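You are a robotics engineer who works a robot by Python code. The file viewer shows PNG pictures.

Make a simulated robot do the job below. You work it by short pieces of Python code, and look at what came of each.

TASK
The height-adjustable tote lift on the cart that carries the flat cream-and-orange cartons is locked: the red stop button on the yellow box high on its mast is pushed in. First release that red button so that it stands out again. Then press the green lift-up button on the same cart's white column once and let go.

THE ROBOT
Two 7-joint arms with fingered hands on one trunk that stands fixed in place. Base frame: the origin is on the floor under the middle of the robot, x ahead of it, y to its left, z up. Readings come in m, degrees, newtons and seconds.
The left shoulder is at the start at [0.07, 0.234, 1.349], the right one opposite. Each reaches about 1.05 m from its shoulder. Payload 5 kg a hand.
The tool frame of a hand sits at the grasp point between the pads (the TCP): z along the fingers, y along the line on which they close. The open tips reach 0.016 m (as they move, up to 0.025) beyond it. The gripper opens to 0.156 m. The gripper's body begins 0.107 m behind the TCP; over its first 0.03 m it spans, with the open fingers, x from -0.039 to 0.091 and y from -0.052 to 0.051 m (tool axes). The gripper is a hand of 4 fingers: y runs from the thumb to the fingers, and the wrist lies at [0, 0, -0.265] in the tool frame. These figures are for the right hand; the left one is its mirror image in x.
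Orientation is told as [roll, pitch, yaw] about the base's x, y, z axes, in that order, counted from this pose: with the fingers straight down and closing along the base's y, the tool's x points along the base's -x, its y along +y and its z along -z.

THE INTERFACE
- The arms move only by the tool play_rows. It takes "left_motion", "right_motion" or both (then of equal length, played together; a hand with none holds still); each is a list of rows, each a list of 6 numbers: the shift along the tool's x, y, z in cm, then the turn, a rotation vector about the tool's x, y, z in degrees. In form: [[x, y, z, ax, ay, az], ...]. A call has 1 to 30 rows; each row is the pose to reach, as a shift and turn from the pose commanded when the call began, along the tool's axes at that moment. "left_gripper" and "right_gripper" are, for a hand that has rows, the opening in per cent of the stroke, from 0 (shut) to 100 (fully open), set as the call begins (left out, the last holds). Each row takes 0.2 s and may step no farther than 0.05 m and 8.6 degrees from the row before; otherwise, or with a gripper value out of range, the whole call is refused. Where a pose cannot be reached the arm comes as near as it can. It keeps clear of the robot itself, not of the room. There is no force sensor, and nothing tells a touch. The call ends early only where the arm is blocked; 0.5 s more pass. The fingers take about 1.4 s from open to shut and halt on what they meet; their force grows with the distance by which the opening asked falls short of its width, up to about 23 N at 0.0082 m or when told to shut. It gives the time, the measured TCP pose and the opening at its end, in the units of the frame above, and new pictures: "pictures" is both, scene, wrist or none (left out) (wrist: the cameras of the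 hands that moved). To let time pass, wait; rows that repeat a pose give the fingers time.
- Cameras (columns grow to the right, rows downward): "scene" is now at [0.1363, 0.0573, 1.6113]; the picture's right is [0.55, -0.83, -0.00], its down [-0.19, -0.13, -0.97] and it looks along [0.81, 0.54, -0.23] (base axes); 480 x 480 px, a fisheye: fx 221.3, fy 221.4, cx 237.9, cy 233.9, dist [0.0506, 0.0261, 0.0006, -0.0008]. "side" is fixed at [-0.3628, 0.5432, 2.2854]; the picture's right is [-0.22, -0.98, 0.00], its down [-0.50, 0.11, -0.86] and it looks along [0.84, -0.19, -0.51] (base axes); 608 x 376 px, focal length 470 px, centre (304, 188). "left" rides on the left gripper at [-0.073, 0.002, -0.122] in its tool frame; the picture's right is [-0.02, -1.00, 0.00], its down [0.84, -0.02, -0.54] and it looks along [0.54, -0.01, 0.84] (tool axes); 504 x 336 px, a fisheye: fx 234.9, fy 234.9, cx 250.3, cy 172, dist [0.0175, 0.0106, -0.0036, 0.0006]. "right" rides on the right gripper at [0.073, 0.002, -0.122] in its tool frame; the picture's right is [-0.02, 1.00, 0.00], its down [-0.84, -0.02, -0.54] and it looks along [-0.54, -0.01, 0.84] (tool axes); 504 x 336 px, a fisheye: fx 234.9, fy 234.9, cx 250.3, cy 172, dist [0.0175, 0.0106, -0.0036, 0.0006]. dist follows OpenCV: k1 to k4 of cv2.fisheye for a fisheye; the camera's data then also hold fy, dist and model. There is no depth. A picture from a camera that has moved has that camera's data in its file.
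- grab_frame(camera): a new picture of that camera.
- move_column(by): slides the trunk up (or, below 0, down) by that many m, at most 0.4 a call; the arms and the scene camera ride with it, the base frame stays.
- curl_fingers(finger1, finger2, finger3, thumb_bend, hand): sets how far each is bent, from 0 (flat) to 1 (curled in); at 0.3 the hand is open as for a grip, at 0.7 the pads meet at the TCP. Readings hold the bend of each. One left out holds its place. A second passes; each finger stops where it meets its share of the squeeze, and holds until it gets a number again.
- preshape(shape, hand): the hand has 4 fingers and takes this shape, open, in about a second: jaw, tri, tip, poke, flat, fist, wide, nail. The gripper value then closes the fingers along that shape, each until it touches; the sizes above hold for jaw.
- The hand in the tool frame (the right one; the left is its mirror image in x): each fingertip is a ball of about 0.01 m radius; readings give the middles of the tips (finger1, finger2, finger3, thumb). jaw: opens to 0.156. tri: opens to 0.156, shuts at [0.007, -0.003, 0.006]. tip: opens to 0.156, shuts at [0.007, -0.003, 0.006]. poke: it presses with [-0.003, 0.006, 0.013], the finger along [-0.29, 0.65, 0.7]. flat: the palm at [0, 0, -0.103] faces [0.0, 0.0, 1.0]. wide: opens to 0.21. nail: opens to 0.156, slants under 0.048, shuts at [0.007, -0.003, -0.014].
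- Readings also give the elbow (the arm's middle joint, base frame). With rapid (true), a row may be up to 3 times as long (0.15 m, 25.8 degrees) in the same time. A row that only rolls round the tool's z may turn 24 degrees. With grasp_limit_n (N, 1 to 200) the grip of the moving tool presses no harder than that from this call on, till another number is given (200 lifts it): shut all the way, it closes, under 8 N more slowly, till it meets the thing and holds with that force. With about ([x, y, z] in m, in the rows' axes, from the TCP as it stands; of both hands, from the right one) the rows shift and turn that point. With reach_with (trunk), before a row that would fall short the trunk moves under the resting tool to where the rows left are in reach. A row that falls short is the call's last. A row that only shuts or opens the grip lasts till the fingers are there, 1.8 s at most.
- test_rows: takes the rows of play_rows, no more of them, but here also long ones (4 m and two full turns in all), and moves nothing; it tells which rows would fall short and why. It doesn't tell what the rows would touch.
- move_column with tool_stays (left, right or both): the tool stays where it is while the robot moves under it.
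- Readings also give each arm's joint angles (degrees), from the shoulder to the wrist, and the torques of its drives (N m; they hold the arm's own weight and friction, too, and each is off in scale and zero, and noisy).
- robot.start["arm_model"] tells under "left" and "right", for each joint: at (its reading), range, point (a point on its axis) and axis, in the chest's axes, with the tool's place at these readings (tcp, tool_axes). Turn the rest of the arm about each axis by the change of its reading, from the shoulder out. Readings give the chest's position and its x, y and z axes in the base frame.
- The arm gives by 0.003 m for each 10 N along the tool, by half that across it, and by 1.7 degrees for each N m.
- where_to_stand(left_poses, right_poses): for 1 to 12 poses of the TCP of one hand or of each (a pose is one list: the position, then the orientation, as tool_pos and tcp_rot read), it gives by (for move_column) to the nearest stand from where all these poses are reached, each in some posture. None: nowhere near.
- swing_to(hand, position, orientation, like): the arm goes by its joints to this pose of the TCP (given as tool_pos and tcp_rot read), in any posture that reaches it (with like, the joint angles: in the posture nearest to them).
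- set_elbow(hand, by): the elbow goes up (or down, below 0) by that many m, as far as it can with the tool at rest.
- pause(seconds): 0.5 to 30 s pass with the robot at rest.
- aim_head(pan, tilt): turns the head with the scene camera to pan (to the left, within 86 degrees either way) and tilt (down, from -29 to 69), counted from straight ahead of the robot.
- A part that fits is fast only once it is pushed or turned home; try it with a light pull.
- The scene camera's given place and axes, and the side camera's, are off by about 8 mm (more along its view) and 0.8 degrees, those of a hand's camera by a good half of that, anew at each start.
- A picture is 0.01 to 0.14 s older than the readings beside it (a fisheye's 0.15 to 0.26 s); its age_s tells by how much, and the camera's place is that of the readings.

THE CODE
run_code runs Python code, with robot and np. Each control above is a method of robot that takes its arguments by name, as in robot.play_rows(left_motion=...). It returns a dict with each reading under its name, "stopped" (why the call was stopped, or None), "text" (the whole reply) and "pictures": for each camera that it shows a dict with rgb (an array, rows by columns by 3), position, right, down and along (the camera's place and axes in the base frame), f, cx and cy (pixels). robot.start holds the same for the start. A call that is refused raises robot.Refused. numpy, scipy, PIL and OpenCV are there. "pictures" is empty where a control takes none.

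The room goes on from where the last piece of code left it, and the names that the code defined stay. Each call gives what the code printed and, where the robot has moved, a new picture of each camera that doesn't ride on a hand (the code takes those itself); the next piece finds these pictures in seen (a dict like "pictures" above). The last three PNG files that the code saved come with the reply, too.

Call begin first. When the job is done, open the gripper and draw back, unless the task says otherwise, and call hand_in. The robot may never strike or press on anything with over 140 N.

Request:
begin()

```text
The code runs in /workdir/runs/start0.
clock: 0.0
left_tool_pos: [0.379, 0.2336, 1.5859]
left_tcp_rot: [0.0, 0.0, -0.1]
left_opening: 0.1559
left_shape: jaw
left_bend: [0.3, 0.3, 0.3, 0.3]
left_fingertips: [[-0.0226, 0.0881, 0.0062], [0.0223, 0.0877, 0.0059], [0.0226, -0.0881, 0.0059], [-0.0222, -0.0881, 0.0059]]
left_joint angles: [8.1, 144.5, 27.7, 87.5, -29.4, 115.2, -67.1]
left_joint torques: [8.25, 10.52, 6.89, -14.32, 0.88, 0.0, -0.02]
left_elbow: [0.0586, 0.4229, 1.6453]
right_tool_pos: [0.3786, -0.2335, 1.5388]
right_tcp_rot: [0.0, -0.2, -0.1]
right_opening: 0.1558
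right_shape: jaw
right_bend: [0.3, 0.3, 0.3, 0.3]
right_fingertips: [[0.0215, 0.0872, 0.0062], [-0.0219, 0.0873, 0.0057], [-0.022, -0.0866, 0.0055], [0.0219, -0.0865, 0.0058]]
right_joint angles: [13.9, 146.0, 19.1, 96.6, -27.2, 107.9, 110.6]
right_joint torques: [9.54, 6.82, 4.68, -11.19, 1.31, 0.05, -0.04]
right_elbow: [0.0305, -0.4216, 1.6472]
trunk travel left (down, up): [-0.734, 0.206]
chest position: [0.0005, 0.0015, 1.3483]
chest axes: [[1.0, 0.0, -0.0001], [0.0, 1.0, 0.0], [0.0001, 0.0, 1.0]]
head pan, tilt: [33.6, 13.1]
at 0 s; pictures: scene, side
```

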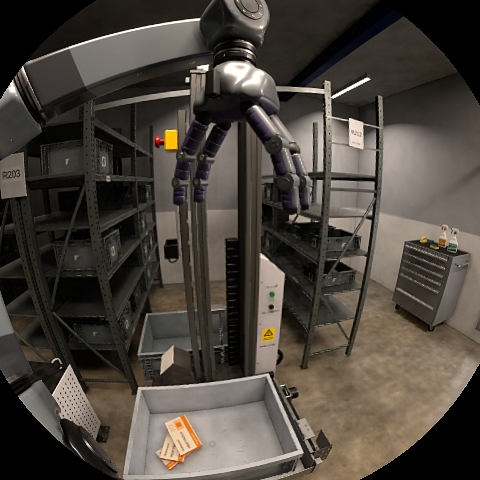

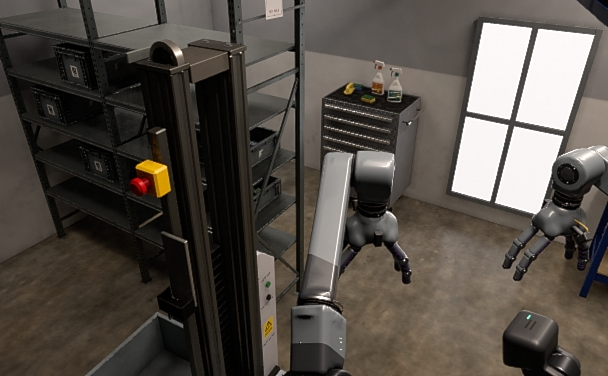

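```python
import numpy as np, cv2, json
from PIL import Image
s=robot.start
for k,v in s.items():
    if k not in('pictures','text'): print(k,v)
for k,p in s['pictures'].items():
    print(k,{a:(b if a!='rgb' else b.shape) for a,b in p.items()})
def save(p,name,box=None,sc=2):
    im=p['rgb'] if isinstance(p,dict) else p
    if box is not None: im=im[box[1]:box[3],box[0]:box[2]]
    im=cv2.resize(np.ascontiguousarray(im),None,fx=sc,fy=sc,interpolation=cv2.INTER_CUBIC)
    Image.fromarray(im).save(name)
save(s['pictures']['scene'],'a.png',sc=2.5)
save(s['pictures']['side'],'b.png',sc=2)
```

```text
stopped None
clock 0.0
left_tool_pos [0.379, 0.2336, 1.5859]
left_tcp_rot [0.0, 0.0, -0.1]
left_opening 0.1559
left_shape jaw
left_bend [0.3, 0.3, 0.3, 0.3]
left_fingertips [[-0.0226, 0.0881, 0.0062], [0.0223, 0.0877, 0.0059], [0.0226, -0.0881, 0.0059], [-0.0222, -0.0881, 0.0059]]
left_joint angles [8.1, 144.5, 27.7, 87.5, -29.4, 115.2, -67.1]
left_joint torques [8.25, 10.52, 6.89, -14.32, 0.88, 0.0, -0.02]
left_elbow [0.0586, 0.4229, 1.6453]
right_tool_pos [0.3786, -0.2335, 1.5388]
right_tcp_rot [0.0, -0.2, -0.1]
right_opening 0.1558
right_shape jaw
right_bend [0.3, 0.3, 0.3, 0.3]
right_fingertips [[0.0215, 0.0872, 0.0062], [-0.0219, 0.0873, 0.0057], [-0.022, -0.0866, 0.0055], [0.0219, -0.0865, 0.0058]]
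right_joint angles [13.9, 146.0, 19.1, 96.6, -27.2, 107.9, 110.6]
right_joint torques [9.54, 6.82, 4.68, -11.19, 1.31, 0.05, -0.04]
right_elbow [0.0305, -0.4216, 1.6472]
trunk travel left (down, up) [-0.734, 0.206]
chest position [0.0005, 0.0015, 1.3483]
chest axes [[1.0, 0.0, -0.0001], [0.0, 1.0, 0.0], [0.0001, 0.0, 1.0]]
head pan, tilt [33.6, 13.1]
arm_model {'left': {'at': [8.06, 144.49, 27.66, 87.51, -29.41, 115.16, -67.08], 'range': [[-66.0, 170.0], [-23.0, 147.0], [-147.0, 147.0], [2.0, 144.0], [-164.0, 164.0], [-115.0, 115.0], [-172.0, 172.0]], 'point': [[0.0699, 0.157, 0.0001], [0.0699, 0.2336, 0.0001], [0.0578, 0.2948, 0.085], [0.0573, 0.4253, 0.2961], [0.165, 0.3973, 0.3796], [0.3781, 0.2335, 0.502], [0.3782, 0.2335, 0.447]], 'axis': [[0.0, -1.0, 0.0], [0.9901, 0.0, 0.1404], [0.1143, -0.5808, -0.806], [0.5318, 0.721, -0.4442], [-0.8334, 0.3523, -0.4259], [0.3893, 0.9211, 0.0001], [-0.0008, 0.0003, 1.0]], 'slides': [False, False, False, False, False, False, False], 'tcp': [0.3783, 0.2335, 0.2374], 'tool_axes': [[-1.0, -0.0001, -0.0008], [-0.0001, 1.0, -0.0003], [0.0008, -0.0003, -1.0]]}, 'right': {'at': [13.89, 146.01, 19.06, 96.58, -27.18, 107.94, 110.59], 'range': [[-66.0, 170.0], [-23.0, 147.0], [-147.0, 147.0], [2.0, 144.0], [-164.0, 164.0], [-115.0, 115.0], [-172.0, 172.0]], 'point': [[0.0699, -0.157, 0.0001], [0.0699, -0.2336, 0.0001], [0.0489, -0.2925, 0.0849], [0.0286, -0.4211, 0.2962], [0.1459, -0.3933, 0.3658], [0.3781, -0.2341, 0.4547], [0.3782, -0.234, 0.3997]], 'axis': [[0.0, -1.0, 0.0], [-0.9708, 0.0, -0.2401], [-0.199, -0.5591, 0.8049], [-0.4439, 0.7836, 0.4346], [0.8907, 0.3331, 0.3093], [-0.3503, 0.9366, 0.0002], [0.0012, 0.0006, -1.0]], 'slides': [False, False, False, False, False, False, False], 'tcp': [0.3784, -0.2339, 0.1901], 'tool_axes': [[-1.0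, 0.0015, -0.0012], [0.0015, 1.0, 0.0006], [0.0012, 0.0006, -1.0]]}}
scene {'position': array([0.1363, 0.0573, 1.6113]), 'right': array([ 5.535e-01, -8.328e-01, -1.000e-04]), 'down': array([-0.1886, -0.1253, -0.974 ]), 'along': array([ 0.8112,  0.5392, -0.2264]), 'f': 221.3, 'cx': 237.9, 'cy': 233.9, 'fy': 221.4, 'dist': array([ 0.0506,  0.0261,  0.0006, -0.0008]), 'model': 'fisheye', 'age_s': 0.189, 'rgb': (480, 480, 3)}
right {'position': array([ 0.3047, -0.2312,  1.6606]), 'right': array([ 2.640e-02,  9.997e-01, -2.000e-04]), 'down': array([ 0.8377, -0.0221,  0.5456]), 'along': array([ 0.5455, -0.0146, -0.838 ]), 'f': 234.9, 'cx': 250.3, 'cy': 172.0, 'fy': 234.9, 'dist': array([ 0.0175,  0.0106, -0.0036,  0.0006]), 'model': 'fisheye', 'age_s': 0.22, 'rgb': (336, 504, 3)}
left {'position': array([0.451 , 0.2342, 1.7063]), 'right': array([ 0.0241, -0.9997,  0.001 ]), 'down': array([-0.8383, -0.0197,  0.5448]), 'along': array([-0.5447, -0.014 , -0.8385]), 'f': 234.9, 'cx': 250.3, 'cy': 172.0, 'fy': 234.9, 'dist': array([ 0.0175,  0.0106, -0.0036,  0.0006]), 'model': 'fisheye', 'age_s': 0.237, 'rgb': (336, 504, 3)}
side {'position': array([-0.3628,  0.5432,  2.2854]), 'right': array([-0.2188, -0.9758,  0.    ]), 'down': array([-0.4976,  0.1116, -0.8602]), 'along': array([ 0.8394, -0.1882, -0.5099]), 'f': 470.1, 'cx': 304.0, 'cy': 188.0, 'age_s': 0.104, 'rgb': (376, 608, 3)}
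at 0 s; pictures: a.png, b.png
```

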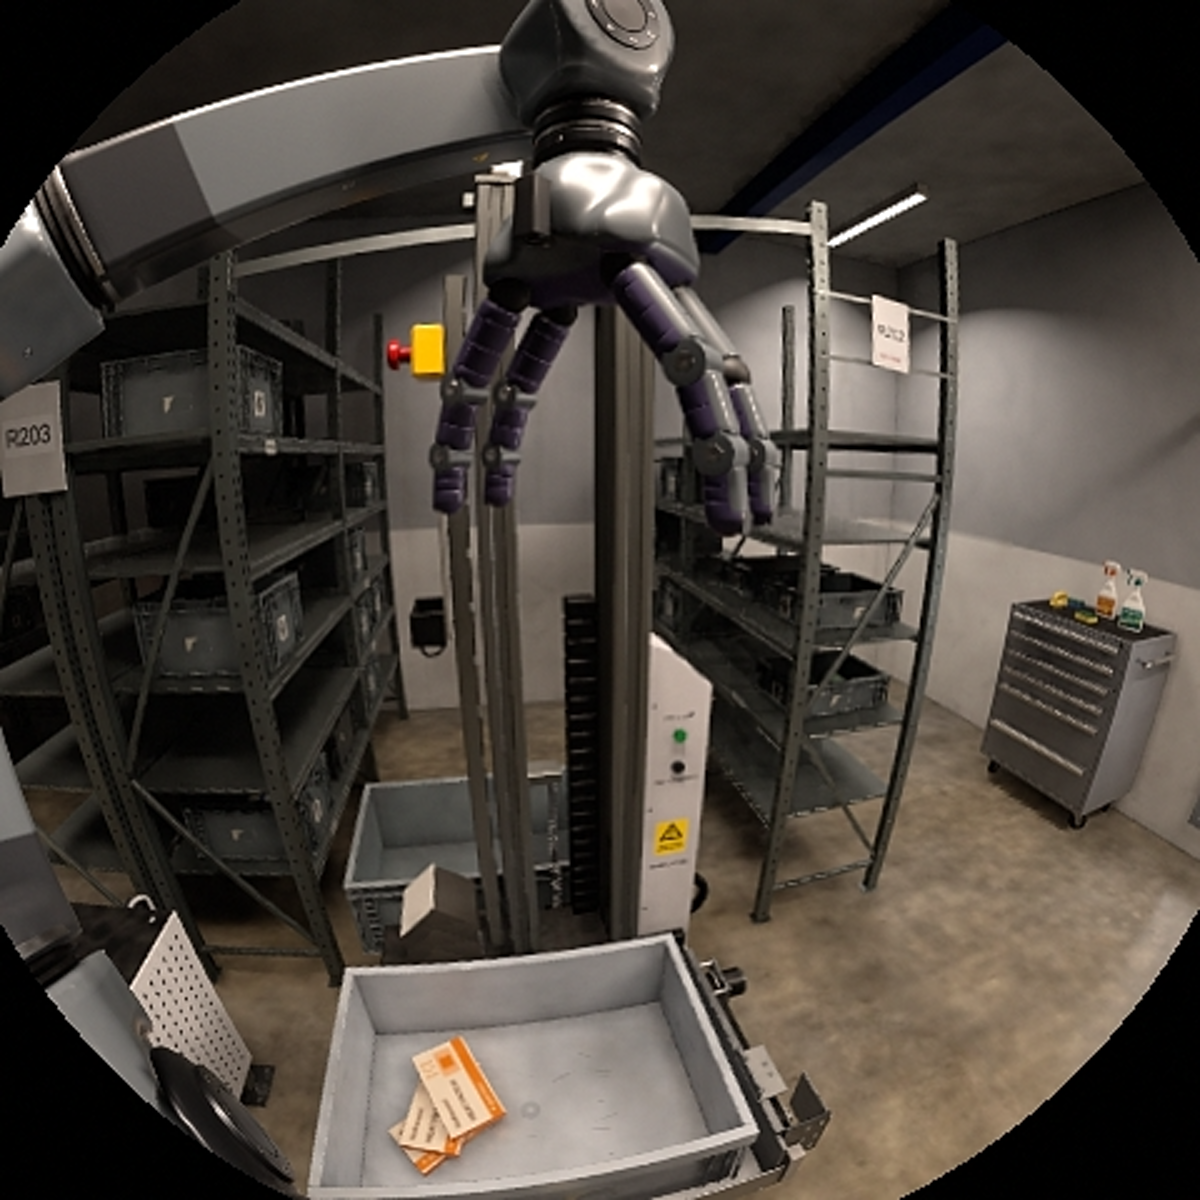

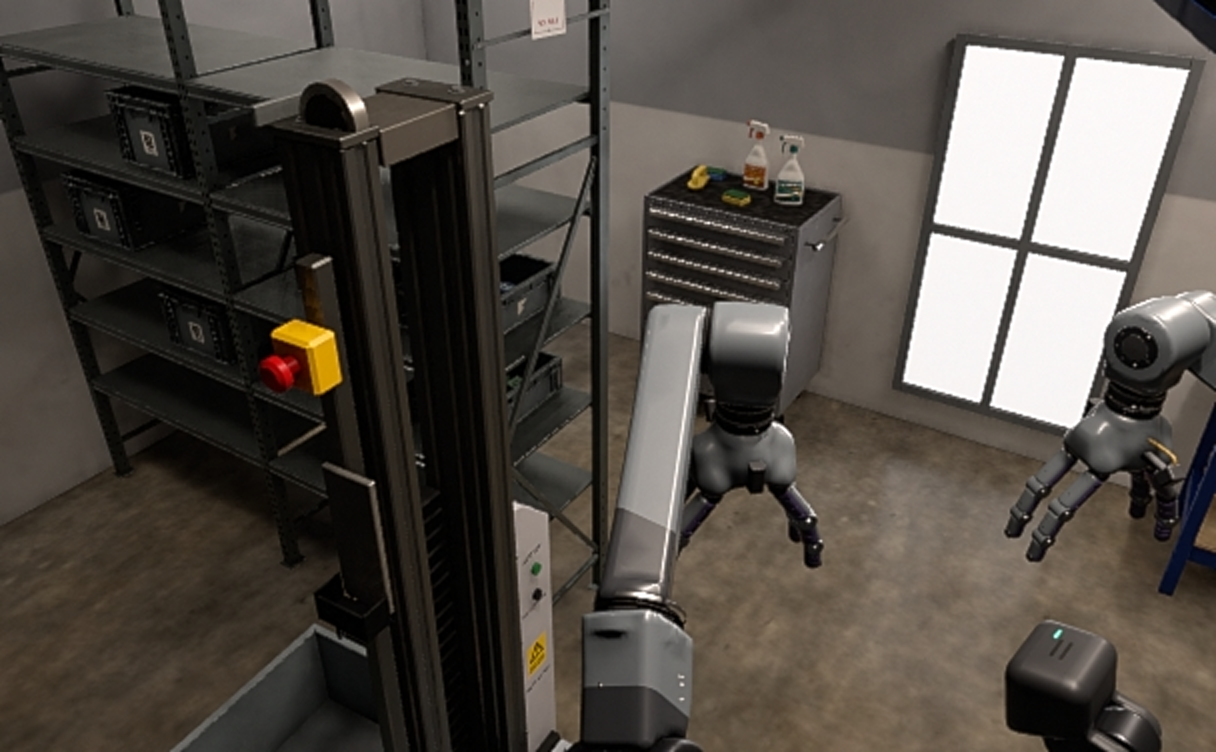

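```python
from scipy.spatial.transform import Rotation as Rot
def ray(p,u,v):
    x=(u-p['cx'])/p['f']; y=(v-p['cy'])/p.get('fy',p['f'])
    if p.get('model')=='fisheye':
        td=np.hypot(x,y); k=p['dist']; t=td
        for _ in range(30):
            t=t-(t*(1+k[0]*t**2+k[1]*t**4+k[2]*t**6+k[3]*t**8)-td)/(1+3*k[0]*t**2+5*k[1]*t**4+7*k[2]*t**6+9*k[3]*t**8)
        d=np.array([np.sin(t)*x/max(td,1e-9),np.sin(t)*y/max(td,1e-9),np.cos(t)])
    else:
        d=np.array([x,y,1.]);d/=np.linalg.norm(d)
    w=d[0]*np.array(p['right'])+d[1]*np.array(p['down'])+d[2]*np.array(p['along'])
    return np.array(p['position']),w/np.linalg.norm(w)
def proj(p,P):
    d=np.array(P)-np.array(p['position'])
    c=np.array([d@p['right'],d@p['down'],d@p['along']])
    if p.get('model')=='fisheye':
        r=np.hypot(c[0],c[1]);t=np.arctan2(r,c[2]);k=p['dist']
        td=t*(1+k[0]*t**2+k[1]*t**4+k[2]*t**6+k[3]*t**8)
        return np.array([p['cx']+p['f']*td*c[0]/max(r,1e-9),p['cy']+p.get('fy',p['f'])*td*c[1]/max(r,1e-9)])
    return np.array([p['cx']+p['f']*c[0]/c[2],p['cy']+p['f']*c[1]/c[2]])
def tri(obs):
    A=np.zeros((3,3));b=np.zeros(3);rs=[]
    for p,u,v in obs:
        o,d=ray(p,u,v);M=np.eye(3)-np.outer(d,d);A+=M;b+=M@o;rs.append((o,M))
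    P=np.linalg.solve(A,b)
    return P,[round(float(np.linalg.norm(M@(P-o))),4) for o,M in rs]
np.set_printoptions(precision=4,suppress=True,linewidth=160)
sc=s['pictures']['scene'];sd=s['pictures']['side']
def px(x,sc_): return (x+.5)/sc_-.5
for n,a,b in [('red',(394,355),(277,373)),('box',(428,350),(310,355)),('green',(680,736),(537,568)),('black',(678,767),(537,595)),('warn',(671,836),(537,655)),('pole top',(454,277),(314,260))]:
    print(n,*tri([(sc,px(a[0],2.5),px(a[1],2.5)),(sd,px(b[0],2),px(b[1],2))]))
save(sc,'a.png',(140,110,200,170),12)
save(sd,'b.png',(110,140,190,220),10)
save(s['pictures']['left'],'c.png',sc=2)
```

```text
red [0.6029 0.7034 1.7579] [0.0054, 0.0054]
box [0.6332 0.6679 1.7614] [0.0069, 0.0069]
green [0.8807 0.3906 1.165 ] [0.0068, 0.0068]
black [0.8836 0.3926 1.1013] [0.0084, 0.0084]
warn [0.8905 0.3987 0.9447] [0.0082, 0.0082]
pole top [0.6612 0.6475 1.8659] [0.0077, 0.0077]
at 0 s; pictures: a.png, b.png, c.png
```

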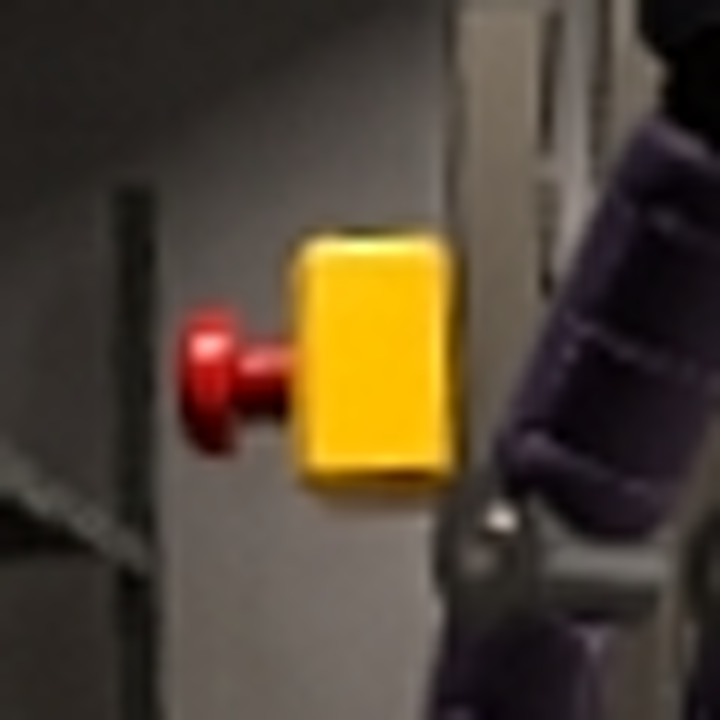

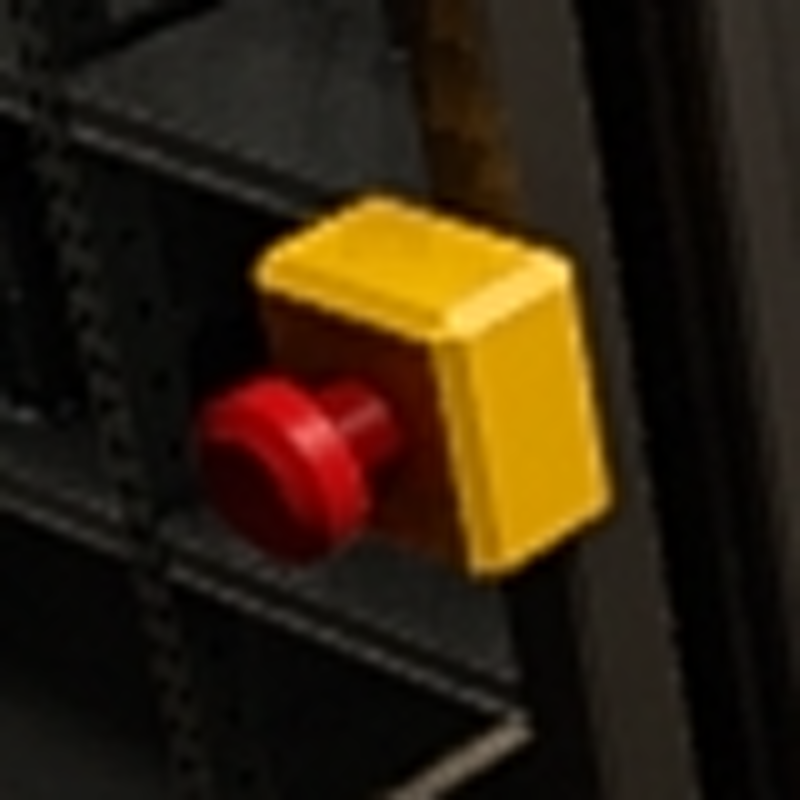

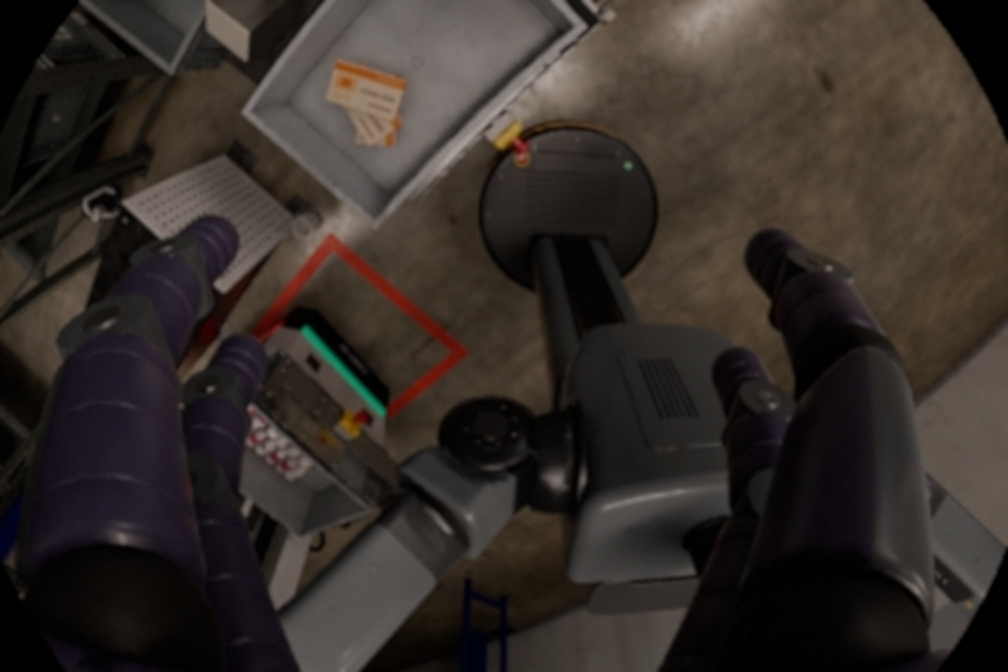

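```python
r=robot.aim_head(pan=85,tilt=10); pA=r['pictures']['scene']; save(pA,'a.png',sc=2.5)
r=robot.aim_head(pan=-40,tilt=15); pB=r['pictures']['scene']; save(pB,'b.png',sc=2)
r=robot.aim_head(pan=45,tilt=0); pC=r['pictures']['scene']; save(pC,'c.png',sc=2.5)
print(r['text'])
```

```text
clock: 6.0
left_tool_pos: [0.379, 0.2336, 1.5859]
left_tcp_rot: [0.0, 0.0, -0.1]
left_opening: 0.1559
left_shape: jaw
left_bend: [0.3, 0.3, 0.3, 0.3]
left_fingertips: [[-0.0226, 0.0881, 0.0062], [0.0223, 0.0877, 0.0059], [0.0226, -0.0881, 0.0059], [-0.0222, -0.0881, 0.0059]]
left_joint angles: [8.1, 144.5, 27.7, 87.5, -29.4, 115.2, -67.1]
left_joint torques: [8.44, 11.01, 7.11, -14.53, 0.9, -0.07, -0.01]
left_elbow: [0.0586, 0.4229, 1.6453]
right_tool_pos: [0.3786, -0.2335, 1.5388]
right_tcp_rot: [0.0, -0.2, -0.1]
right_opening: 0.1558
right_shape: jaw
right_bend: [0.3, 0.3, 0.3, 0.3]
right_fingertips: [[0.0215, 0.0872, 0.0062], [-0.0219, 0.0873, 0.0057], [-0.022, -0.0866, 0.0055], [0.0219, -0.0865, 0.0058]]
right_joint angles: [13.9, 146.0, 19.1, 96.6, -27.2, 107.9, 110.6]
right_joint torques: [9.14, 7.24, 4.71, -11.03, 1.33, 0.03, -0.04]
right_elbow: [0.0305, -0.4216, 1.6472]
trunk travel left (down, up): [-0.734, 0.206]
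chest position: [0.0005, 0.0015, 1.3483]
chest axes: [[1.0, 0.0, -0.0001], [0.0, 1.0, 0.0], [0.0001, 0.0, 1.0]]
head pan, tilt: [44.9, 0.0]
at 6 s; pictures: scene, side, a.png, b.png, c.png
```

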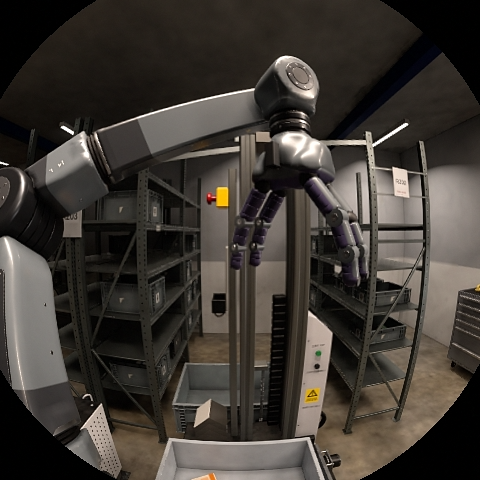

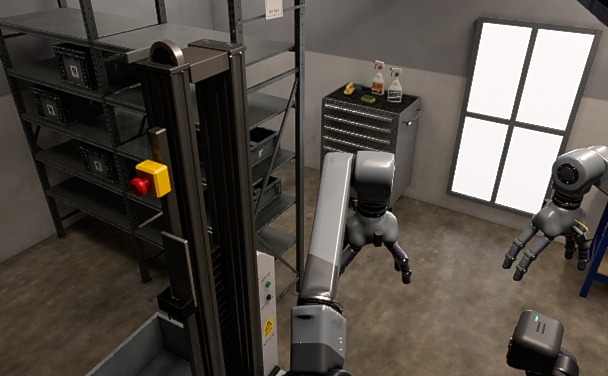

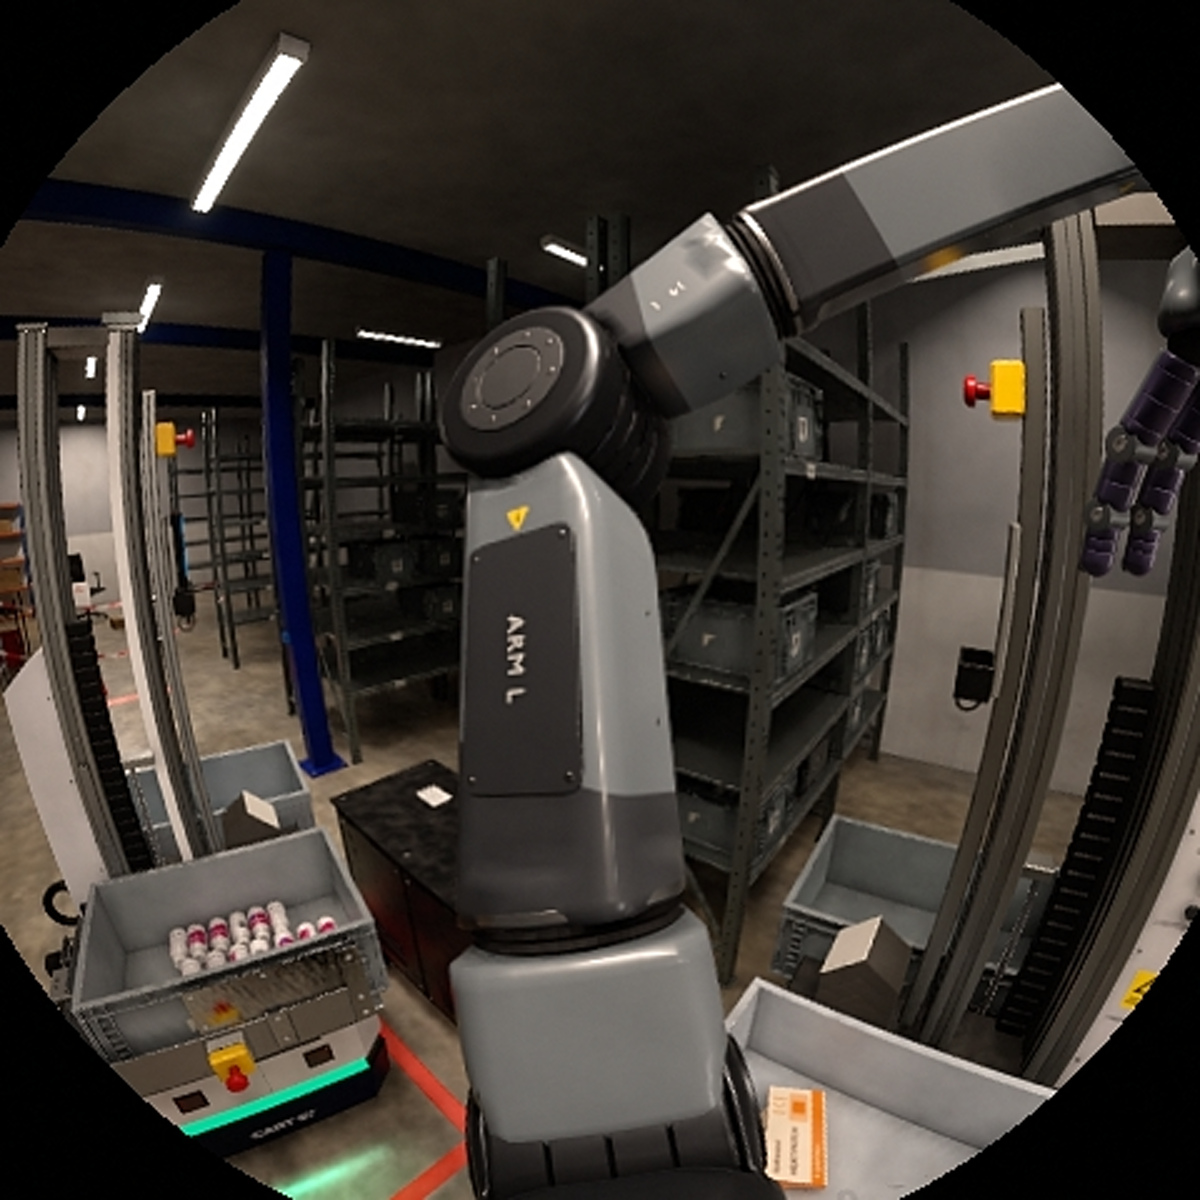

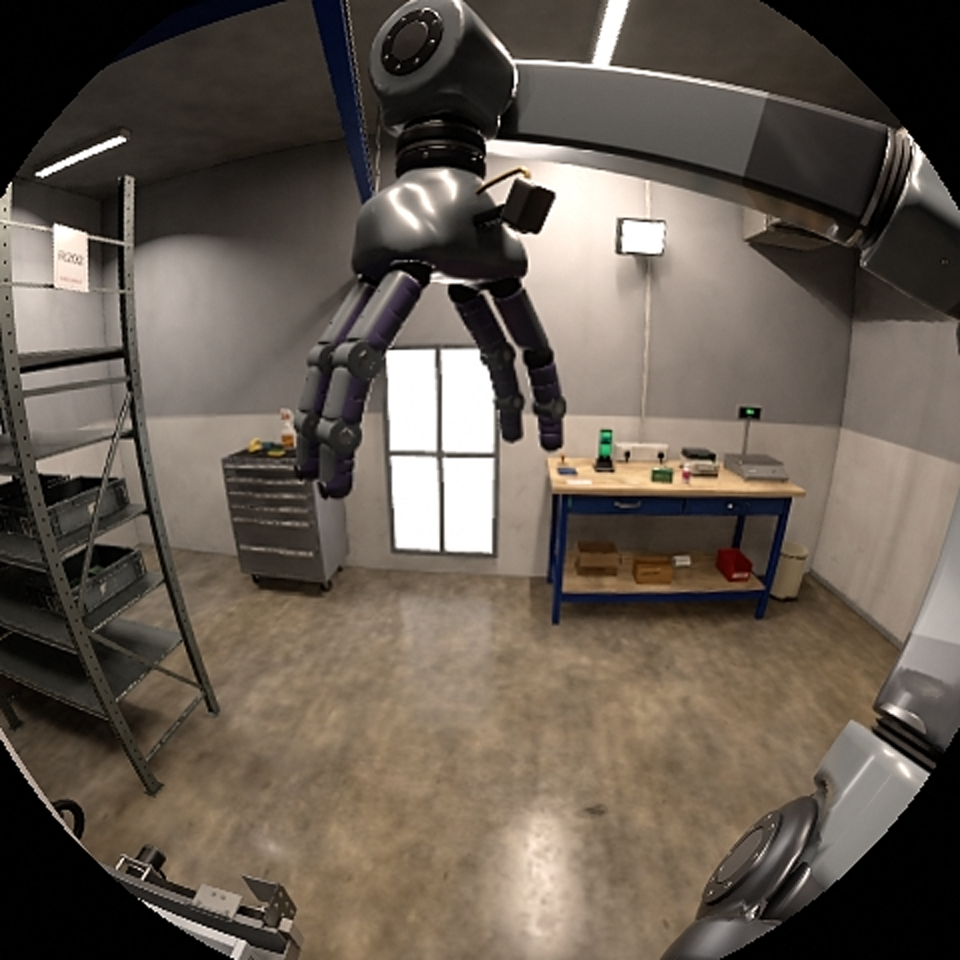

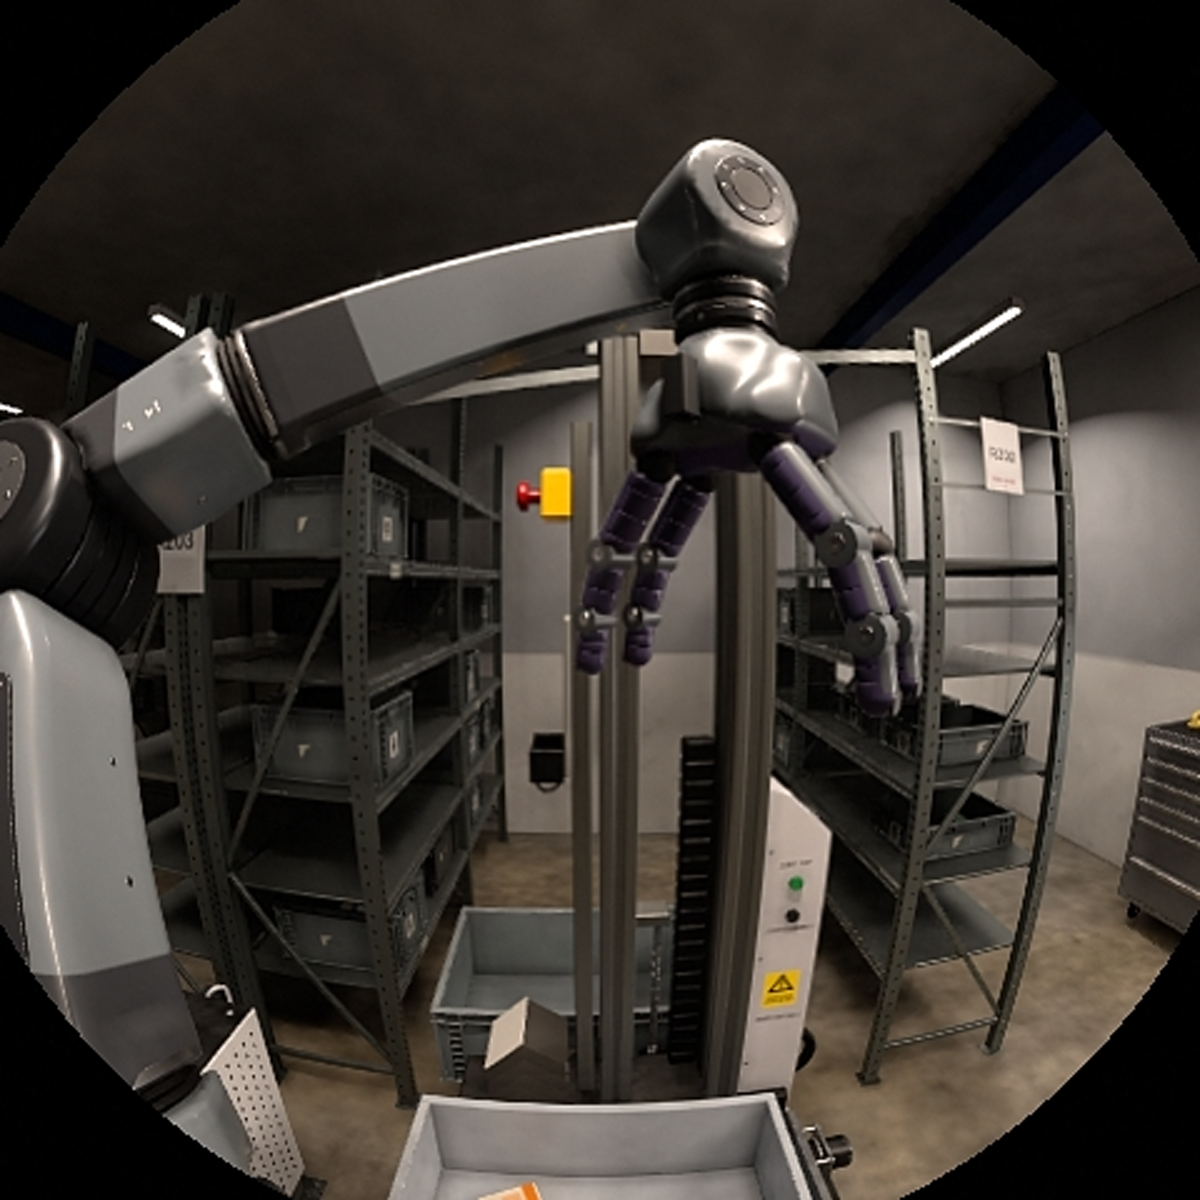

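```python
def onz(p,u,v,z):
    o,d=ray(p,u,v);return o+d*(z-o[2])/d[2]
# yellow box top corners in side
cs=[(110+px(x,10),140+px(y,10)) for x,y in [(250,272),(378,195),(575,255),(448,335)]]
for c in cs: print(onz(sd,*c,1.795))
print('mast top')
for c in [(272,122),(343,143),(380,129),(378,88),(463,101),(493,91),(410,79)]:
    print(c,onz(sd,px(c[0],2),px(c[1],2),2.02))
print('mast top tri',tri([(sd,px(343,2),px(143,2)),(pC,px(603,2.5),px(338,2.5))]))
L0=s['pictures']['left']
print('tote corner',tri([(sc,px(345,2.5),px(968,2.5)),(L0,px(244,2),px(112,2))]))
print('tote corner2',tri([(sc,px(757,2.5),px(1133,2.5)),(L0,px(588,2),px(28,2))]))
for c in [(244,112),(376,223),(588,28)]: print(onz(L0,px(c[0],2),px(c[1],2),0.8))
for c in [(345,968),(672,935),(757,1133)]: print(onz(sc,px(c[0],2.5),px(c[1],2.5),0.8))
AM=s['arm_model']
def fk(hand,q,chest=np.array([0.0005,0.0015,1.3483])):
    m=AM[hand];T=np.eye(4);pts=[]
    for i in range(7):
        p=np.array(m['point'][i]);a=np.array(m['axis'][i]);a=a/np.linalg.norm(a)
        pts.append(T[:3,:3]@p+T[:3,3]+chest)
        R=Rot.from_rotvec(a*np.radians(q[i]-m['at'][i])).as_matrix()
        M=np.eye(4);M[:3,:3]=R;M[:3,3]=p-R@p
        T=T@M
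    P=T[:3,:3]@np.array(m['tcp'])+T[:3,3]+chest
    return P,T[:3,:3]@np.array(m['tool_axes']).T,np.array(pts)
R0=np.diag([-1.,1,-1])
def rpy2R(rpy): return Rot.from_euler('xyz',rpy,degrees=True).as_matrix()@R0
def R2rpy(R): return Rot.from_matrix(R@R0).as_euler('xyz',degrees=True)
print(fk('left',s['left_joint angles']))
```

```text
[0.6167 0.7082 1.795 ]
[0.6492 0.6828 1.795 ]
[0.6092 0.6382 1.795 ]
[0.5771 0.664  1.795 ]
mast top
(272, 122) [0.6453 0.6685 2.02  ]
(343, 143) [0.5552 0.5966 2.02  ]
(380, 129) [0.5956 0.5615 2.02  ]
(378, 88) [0.7656 0.5613 2.02  ]
(463, 101) [0.6861 0.4713 2.02  ]
(493, 91) [0.7229 0.4341 2.02  ]
(410, 79) [0.8017 0.5237 2.02  ]
mast top tri (array([0.6642, 0.6005, 1.9911]), [0.0035, 0.0035])
tote corner (array([0.4045, 0.7544, 0.7902]), [0.0013, 0.0013])
tote corner2 (array([0.5467, 0.0733, 0.777 ]), [0.0024, 0.0024])
[0.4057 0.7476 0.8   ]
[0.1526 0.4821 0.8   ]
[0.5433 0.0795 0.8   ]
[0.4007 0.7476 0.8   ]
[0.808  0.3386 0.8   ]
[0.5367 0.0708 0.8   ]
(array([0.3784, 0.2348, 1.5861]), array([[-1.    ,  0.0008,  0.0013],
       [ 0.0008,  1.    , -0.    ],
       [-0.0013, -0.    , -1.    ]]), array([[0.0704, 0.1585, 1.3484],
       [0.0704, 0.2351, 1.3484],
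       [0.0582, 0.2963, 1.4333],
       [0.0576, 0.4267, 1.6444],
       [0.1652, 0.3987, 1.7281],
       [0.378 , 0.2348, 1.8507],
       [0.3782, 0.2348, 1.7957]]))
at 6 s; pictures: none, as the robot has not moved
```

```python
from scipy.optimize import least_squares
def ik(hand,P,R,q0,cz=1.3483,w=0.0005):
    rg=np.array(AM[hand]['range']);ch=np.array([0.0005,0.0015,cz])
    q0=np.clip(q0,rg[:,0]+.1,rg[:,1]-.1)
    def f(q):
        p,r,_=fk(hand,q,ch)
        return np.r_[(p-P)*10,Rot.from_matrix(r@R.T).as_rotvec()*2,w*np.radians(q-q0)]
    o=least_squares(f,q0,bounds=(rg[:,0],rg[:,1]))
    e=f(o.x)
    return o.x,np.linalg.norm(e[:3])/10,np.degrees(np.linalg.norm(e[3:6])/2)
def frame(z,xh):
    z=np.array(z,float);z/=np.linalg.norm(z);x=np.array(xh,float);x-=z*(x@z);x/=np.linalg.norm(x)
    return np.c_[x,np.cross(z,x),z]
def hz(a,el=0): a=np.radians(a);el=np.radians(el);return np.array([np.cos(a)*np.cos(el),np.sin(a)*np.cos(el),np.sin(el)])
B=np.array([0.603,0.703,1.758]);n=hz(135)
rng=np.random.default_rng(0)
def allik(hand,P,R,cz,N=12):
    rg=np.array(AM[hand]['range']);out=[]
    for i in range(N):
        q,e,a=ik(hand,P,R,rng.uniform(rg[:,0],rg[:,1]),cz)
        if e<.002 and a<.5: out.append(q)
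    return out
for name,P,R in [('view',B+n*0.12+np.array([-.03,-.03,0]),frame(hz(-10),[0,-1,0])),('grip',B,frame(-n,[0,-1,0])),('grip+2',B+n*.02,frame(-n,[0,-1,0]))]:
    print(name,P,R2rpy(R))
    for q in allik('left',P,R,1.55,10): print('  ',q.round(0),fk('left',q,np.array([0,0,1.55]))[2][3])
    print(robot.where_to_stand(left_poses=[list(P)+list(R2rpy(R))])['text'])
```

```text
view [0.4881 0.7579 1.758 ] [-90.  -0.  80.]
   [ 90. 117. -71.  80. -20.  50. -65.] [-0.0645  0.5597  1.5609]
   [  77.   38.   65.   78. -146.  115.  -58.] [0.3252 0.4731 1.5055]
   [-16.  66.  80.  94. 105. -70. 154.] [0.045  0.5682 1.4409]
   [  48.   52.   58.   74. -111.   98.  -45.] [0.2245 0.5287 1.4337]
   [-33.  69.  83.  75. -58.  65. -48.] [0.0201 0.5728 1.4665]
   [  44.   54.   58.   74. -107.   95.  -44.] [0.21   0.5342 1.4296]
   [ 131.   19.   89.   91.  135.  115. -104.] [0.3122 0.3778 1.7622]
by: 0.2
grip [0.603 0.703 1.758] [-90.   0.  45.]
   [100.  71. -62.  22. -33.  98. -73.] [0.2067 0.5563 1.5911]
   [102.  72. -68.  23. -29.  98. -74.] [0.2032 0.5577 1.5921]
   [  95.   55.   37.   19. -127.  112.  -72.] [0.2535 0.5318 1.5931]
   [  88.   54.   25.   43.   79. -112.  131.] [0.2679 0.5249 1.5723]
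   [ 127.   75. -119.   29.   -1.   94.  -79.] [0.1758 0.5649 1.6097]
   [102.  71. -65.  22. -30.  98. -74.] [0.2045 0.5572 1.5917]
by: None
grip+2 [0.5889 0.7171 1.758 ] [-90.   0.  45.]
   [ 102.   60.   19.    9. -115.  110.  -75.] [0.2255 0.5434 1.6159]
   [ 133.   51.  101.   12.  -44. -112.  108.] [0.2171 0.5273 1.6789]
   [ -34.  117.   31.   18. -164. -100.  109.] [0.1886 0.5404 1.6778]
   [ -43.  126.  -47.    8.  -78. -109.  108.] [0.214  0.5326 1.6699]
   [149.  52. 139.  39.  78. 106. -97.] [0.1942 0.5244 1.7066]
   [-61. 108.  73.  21.  -6.  99. -78.] [0.1932 0.5591 1.6084]
   [ 102.   59.   30.   11. -126.  111.  -75.] [0.2278 0.5429 1.6129]
   [ -34.  117.   30.   18. -163. -100.  109.] [0.1894 0.54   1.6781]
   [ -34.  117.   31.   18. -164. -100.  109.] [0.1887 0.5404 1.6778]
by: None
at 6 s; pictures: scene, side
```

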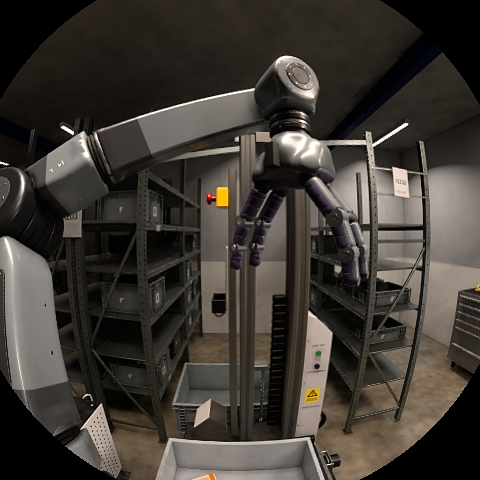

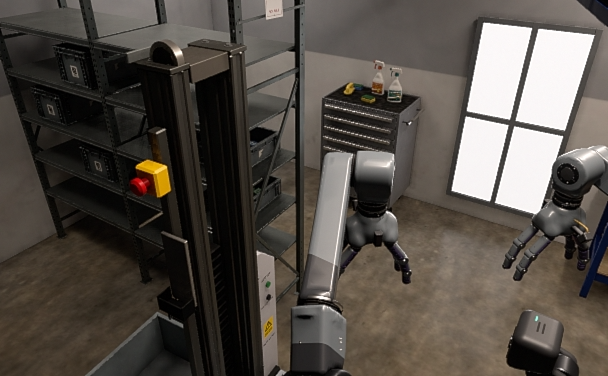

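```python
print('shelf foot',onz(sc,px(335,2.5),px(983,2.5),0),onz(sc,px(212,2.5),px(975,2.5),0))
print('cart2 tote',[onz(pA,px(a,2.5),px(b,2.5),0.8) for a,b in[(385,965),(318,828),(75,1015)]])
r=robot.move_column(by=0.2)
last=r
def show(r,h='left'):
    print('stopped',r['stopped'],'t',r['clock'],'pos',r[h+'_tool_pos'],'rot',r[h+'_tcp_rot'],'open',r[h+'_opening'])
    print('  q',r[h+'_joint angles'],'tq',r[h+'_joint torques'],'elbow',r[h+'_elbow'],'chest',r['chest position'])
show(r)
def pose(r,h='left'): return np.array(r[h+'_tool_pos']),rpy2R(r[h+'_tcp_rot'])
def rows_to(P0,Ra,way,step=0.03,ang=6):
    rows=[];Pc,Rc=P0,Ra
    for P1,R1 in way:
        rv=Rot.from_matrix(Rc.T@R1).as_rotvec()
        N=max(1,int(np.ceil(max(np.linalg.norm(P1-Pc)/step,np.degrees(np.linalg.norm(rv))/ang)-1e-9)))
        for i in range(1,N+1):
            P=Pc+(P1-Pc)*i/N;R=Rc@Rot.from_rotvec(rv*i/N).as_matrix()
            rows.append([float(x) for x in np.r_[Ra.T@(P-P0)*100,np.degrees(Rot.from_matrix(Ra.T@R).as_rotvec())]])
        Pc,Rc=P1,R1
    return rows
P0,Ra=pose(r)
Pv=np.array([0.42,0.70,1.76]);Rv=frame(hz(0),[0,-1,0])
print(np.degrees(Rot.from_matrix(Ra.T@Rv).magnitude()))
rows=rows_to(P0,Ra,[(Pv,Rv)])
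print(len(rows));print(robot.test_rows(left_motion=rows)['text'])
q=np.array(r['left_joint angles'])
for row in rows:
    P=P0+Ra@np.array(row[:3])/100;R=Ra@Rot.from_rotvec(np.radians(row[3:])).as_matrix()
    q,e,a=ik('left',P,R,q,r['chest position'][2]);print(q.round(0),round(e,4),fk('left',q,np.array(r['chest position']))[2][[3,5]].round(2).tolist())
```

```text
shelf foot [0.5986 1.3993 0.    ] [0.2918 1.734  0.    ]
cart2 tote [array([-0.2575,  0.8318,  0.8   ]), array([-0.5435,  1.2639,  0.8   ]), array([-0.7829,  0.6154,  0.8   ])]
stopped None t 9.1 pos [0.3786, 0.2333, 1.785] rot [0.0, 0.0, -0.1] open 0.1559
  q [8.1, 144.5, 27.5, 87.7, -29.4, 115.0, -67.1] tq [7.86, 11.32, 7.29, -14.67, 0.94, 0.11, 0.02] elbow [0.0568, 0.4219, 1.8446] chest [-0.0001, -0.0009, 1.5477]
120.05775181158977
21
every row is in reach
left fingertips at the last pose, as now bent (base frame): [[0.425, 0.722, 1.673], [0.425, 0.678, 1.673], [0.425, 0.678, 1.849], [0.425, 0.722, 1.849]]
[ 11. 141.  25.  89. -31. 113. -65.] 0.0 [[0.04, 0.45, 1.83], [0.36, 0.27, 2.05]]
[ 15. 136.  23.  90. -32. 111. -63.] 0.0 [[0.03, 0.47, 1.81], [0.35, 0.3, 2.04]]
[ 18. 132.  20.  92. -34. 109. -60.] 0.0 [[0.02, 0.49, 1.79], [0.34, 0.34, 2.04]]
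[ 23. 128.  18.  92. -37. 107. -58.] 0.0 [[0.01, 0.5, 1.77], [0.32, 0.37, 2.03]]
[ 27. 124.  15.  93. -40. 105. -55.] 0.0 [[0.01, 0.52, 1.74], [0.3, 0.4, 2.02]]
[ 33. 119.  12.  94. -43. 104. -53.] 0.0 [[0.0, 0.54, 1.71], [0.29, 0.44, 2.01]]
[ 39. 114.   8.  94. -46. 103. -50.] 0.0 [[0.0, 0.55, 1.68], [0.27, 0.46, 2.0]]
[ 47. 109.   3.  95. -51. 103. -47.] 0.0 [[0.01, 0.56, 1.65], [0.26, 0.49, 1.99]]
[ 59. 106.  -7.  95. -54. 102. -45.] 0.0 [[0.0, 0.57, 1.62], [0.24, 0.52, 1.97]]
[ 70. 109. -20.  96. -52.  97. -46.] 0.0 [[-0.02, 0.57, 1.61], [0.23, 0.54, 1.96]]
[ 77. 113. -29.  97. -51.  92. -47.] 0.0 [[-0.04, 0.56, 1.6], [0.22, 0.56, 1.94]]
[ 82. 116. -36.  97. -49.  87. -47.] 0.0 [[-0.06, 0.56, 1.59], [0.2, 0.58, 1.92]]
[ 86. 119. -42.  98. -48.  82. -48.] 0.0 [[-0.08, 0.55, 1.58], [0.19, 0.6, 1.91]]
[ 90. 121. -47.  98. -47.  78. -48.] 0.0 [[-0.09, 0.54, 1.57], [0.18, 0.62, 1.89]]
[ 93. 124. -51.  99. -46.  73. -48.] 0.0 [[-0.1, 0.54, 1.56], [0.17, 0.64, 1.87]]
[ 95. 125. -56.  99. -45.  68. -47.] 0.0 [[-0.11, 0.53, 1.55], [0.17, 0.65, 1.85]]
[ 98. 127. -59. 100. -45.  64. -47.] 0.0 [[-0.12, 0.53, 1.54], [0.16, 0.66, 1.83]]
[100. 128. -63. 100. -44.  59. -46.] 0.0 [[-0.13, 0.53, 1.53], [0.16, 0.67, 1.81]]
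[102. 130. -66. 100. -43.  54. -45.] 0.0 [[-0.13, 0.52, 1.52], [0.15, 0.68, 1.79]]
[104. 130. -69. 101. -43.  49. -44.] 0.0 [[-0.13, 0.52, 1.51], [0.15, 0.69, 1.78]]
[105. 131. -72. 101. -43.  44. -43.] 0.0 [[-0.13, 0.52, 1.5], [0.15, 0.7, 1.76]]
at 9 s; pictures: scene, side
```

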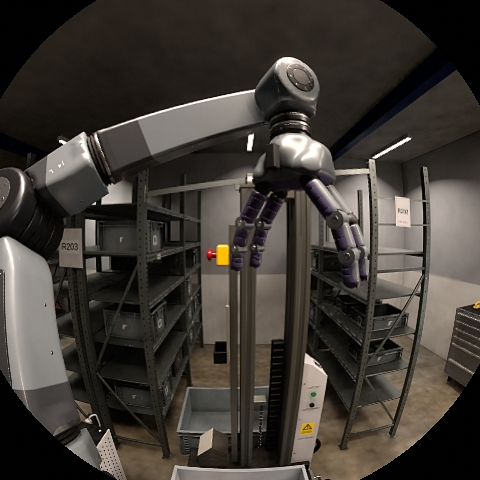

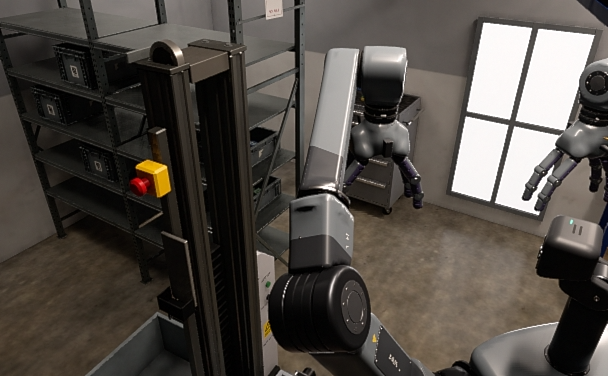

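```python
r=robot.play_rows(left_motion=rows,pictures='both');show(r);last=r
cmdP,cmdR=Pv.copy(),Rv.copy()
V1=robot.grab_frame(camera='left')['pictures']['left']
print(proj(V1,B))
save(V1,'a.png',sc=2.5)
```

```text
stopped None t 14.4 pos [0.4216, 0.698, 1.7618] rot [-89.9, 0.0, 90.1] open 0.1559
  q [21.9, 51.8, 71.2, 97.6, -103.6, 90.6, -28.4] tq [5.64, 33.32, -0.53, 9.51, 0.55, -1.75, -0.04] elbow [0.1515, 0.5316, 1.3741] chest [-0.0006, 0.0005, 1.5475]
[249.5384  89.5972]
at 14 s; pictures: scene, side, a.png
```

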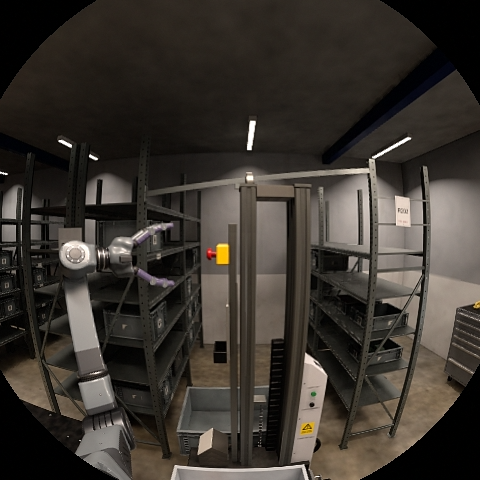

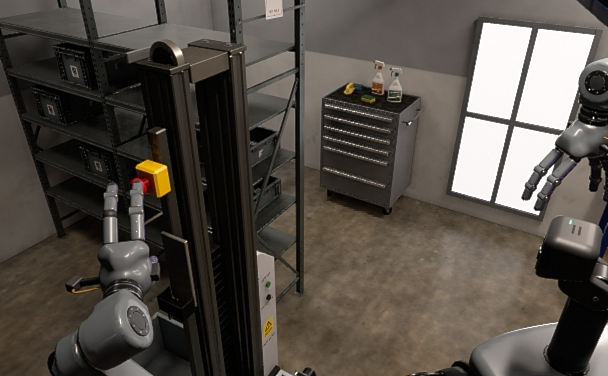

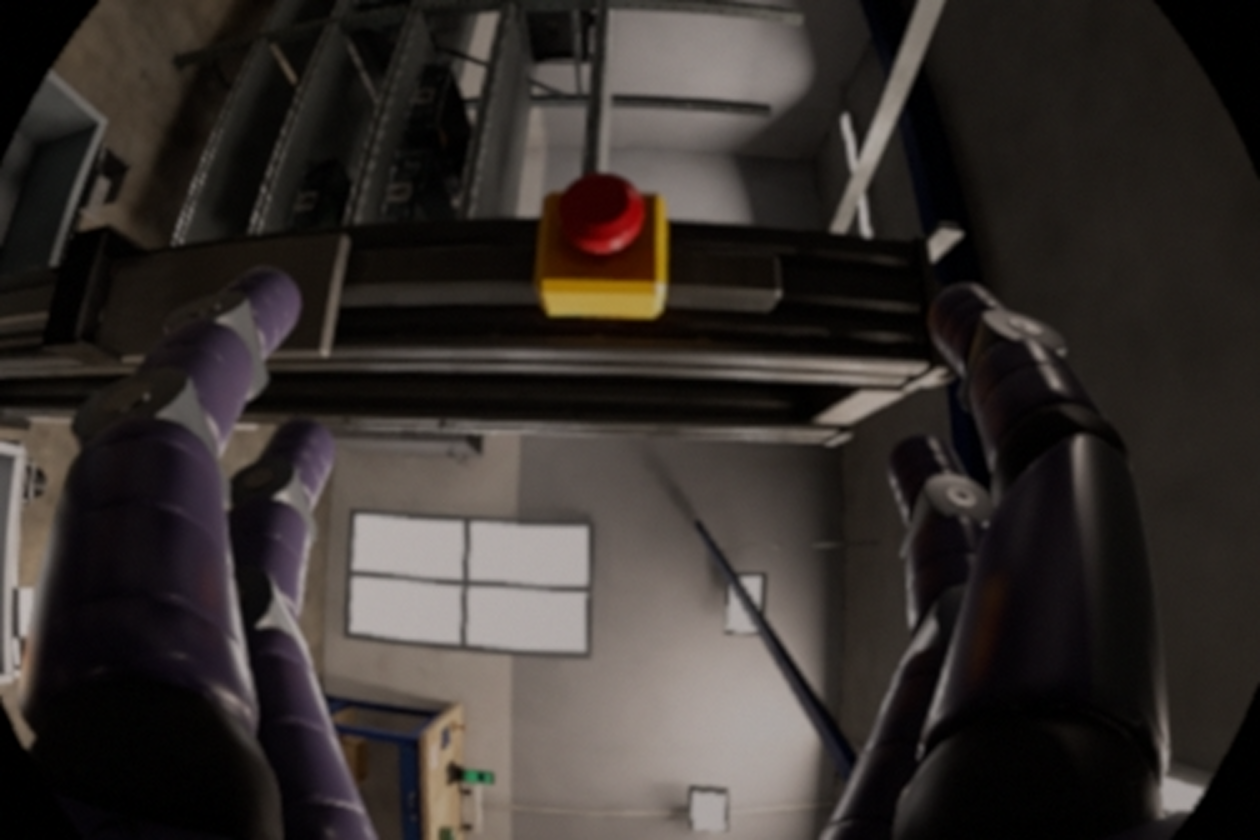

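```python
S2=r['pictures']['scene']
def go(way,step=0.03,ang=6,grip=None,test=True,hold=0,**kw):
    global cmdP,cmdR,last
    rows=rows_to(cmdP,cmdR,way,step,ang)
    rows+= [rows[-1]]*hold
    if test:
        t=robot.test_rows(left_motion=rows)['text']
        if not t.startswith('every row is in reach'):
            print('NOT MOVED:',t);return None
    if grip is not None: kw['left_gripper']=grip
    r=robot.play_rows(left_motion=rows,**kw);show(r);last=r
    cmdP,cmdR=way[-1][0].copy(),way[-1][1].copy()
    P,R=pose(r);print('  err',(P-cmdP).round(4),np.degrees(Rot.from_matrix(cmdR.T@R).as_rotvec()).round(1))
    return r
def cam(c='left'):
    return robot.grab_frame(camera=c)['pictures'][c]
r=go([(np.array([0.52,0.755,1.75]),frame(hz(-15),[0,-1,0]))],hold=2)
V2=cam();print(proj(V2,B));save(V2,'a.png',sc=2.5)
u,v=proj(V2,B).astype(int);save(V2,'b.png',(u-60,v-60,u+60,v+60),8)
```

```text
stopped None t 16.2 pos [0.5171, 0.7566, 1.751] rot [-89.9, 0.0, 75.1] open 0.1559
  q [31.3, 62.1, 51.6, 66.6, -88.6, 86.2, -47.1] tq [8.7, 35.14, 3.15, 13.74, 0.95, -1.38, 0.0] elbow [0.1609, 0.5557, 1.4381] chest [-0.0006, 0.0003, 1.5475]
  err [-0.0029  0.0016  0.001 ] [-0.1 -0.1 -0. ]
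[259.1896 139.7403]
at 16 s; pictures: scene, side, a.png, b.png
```

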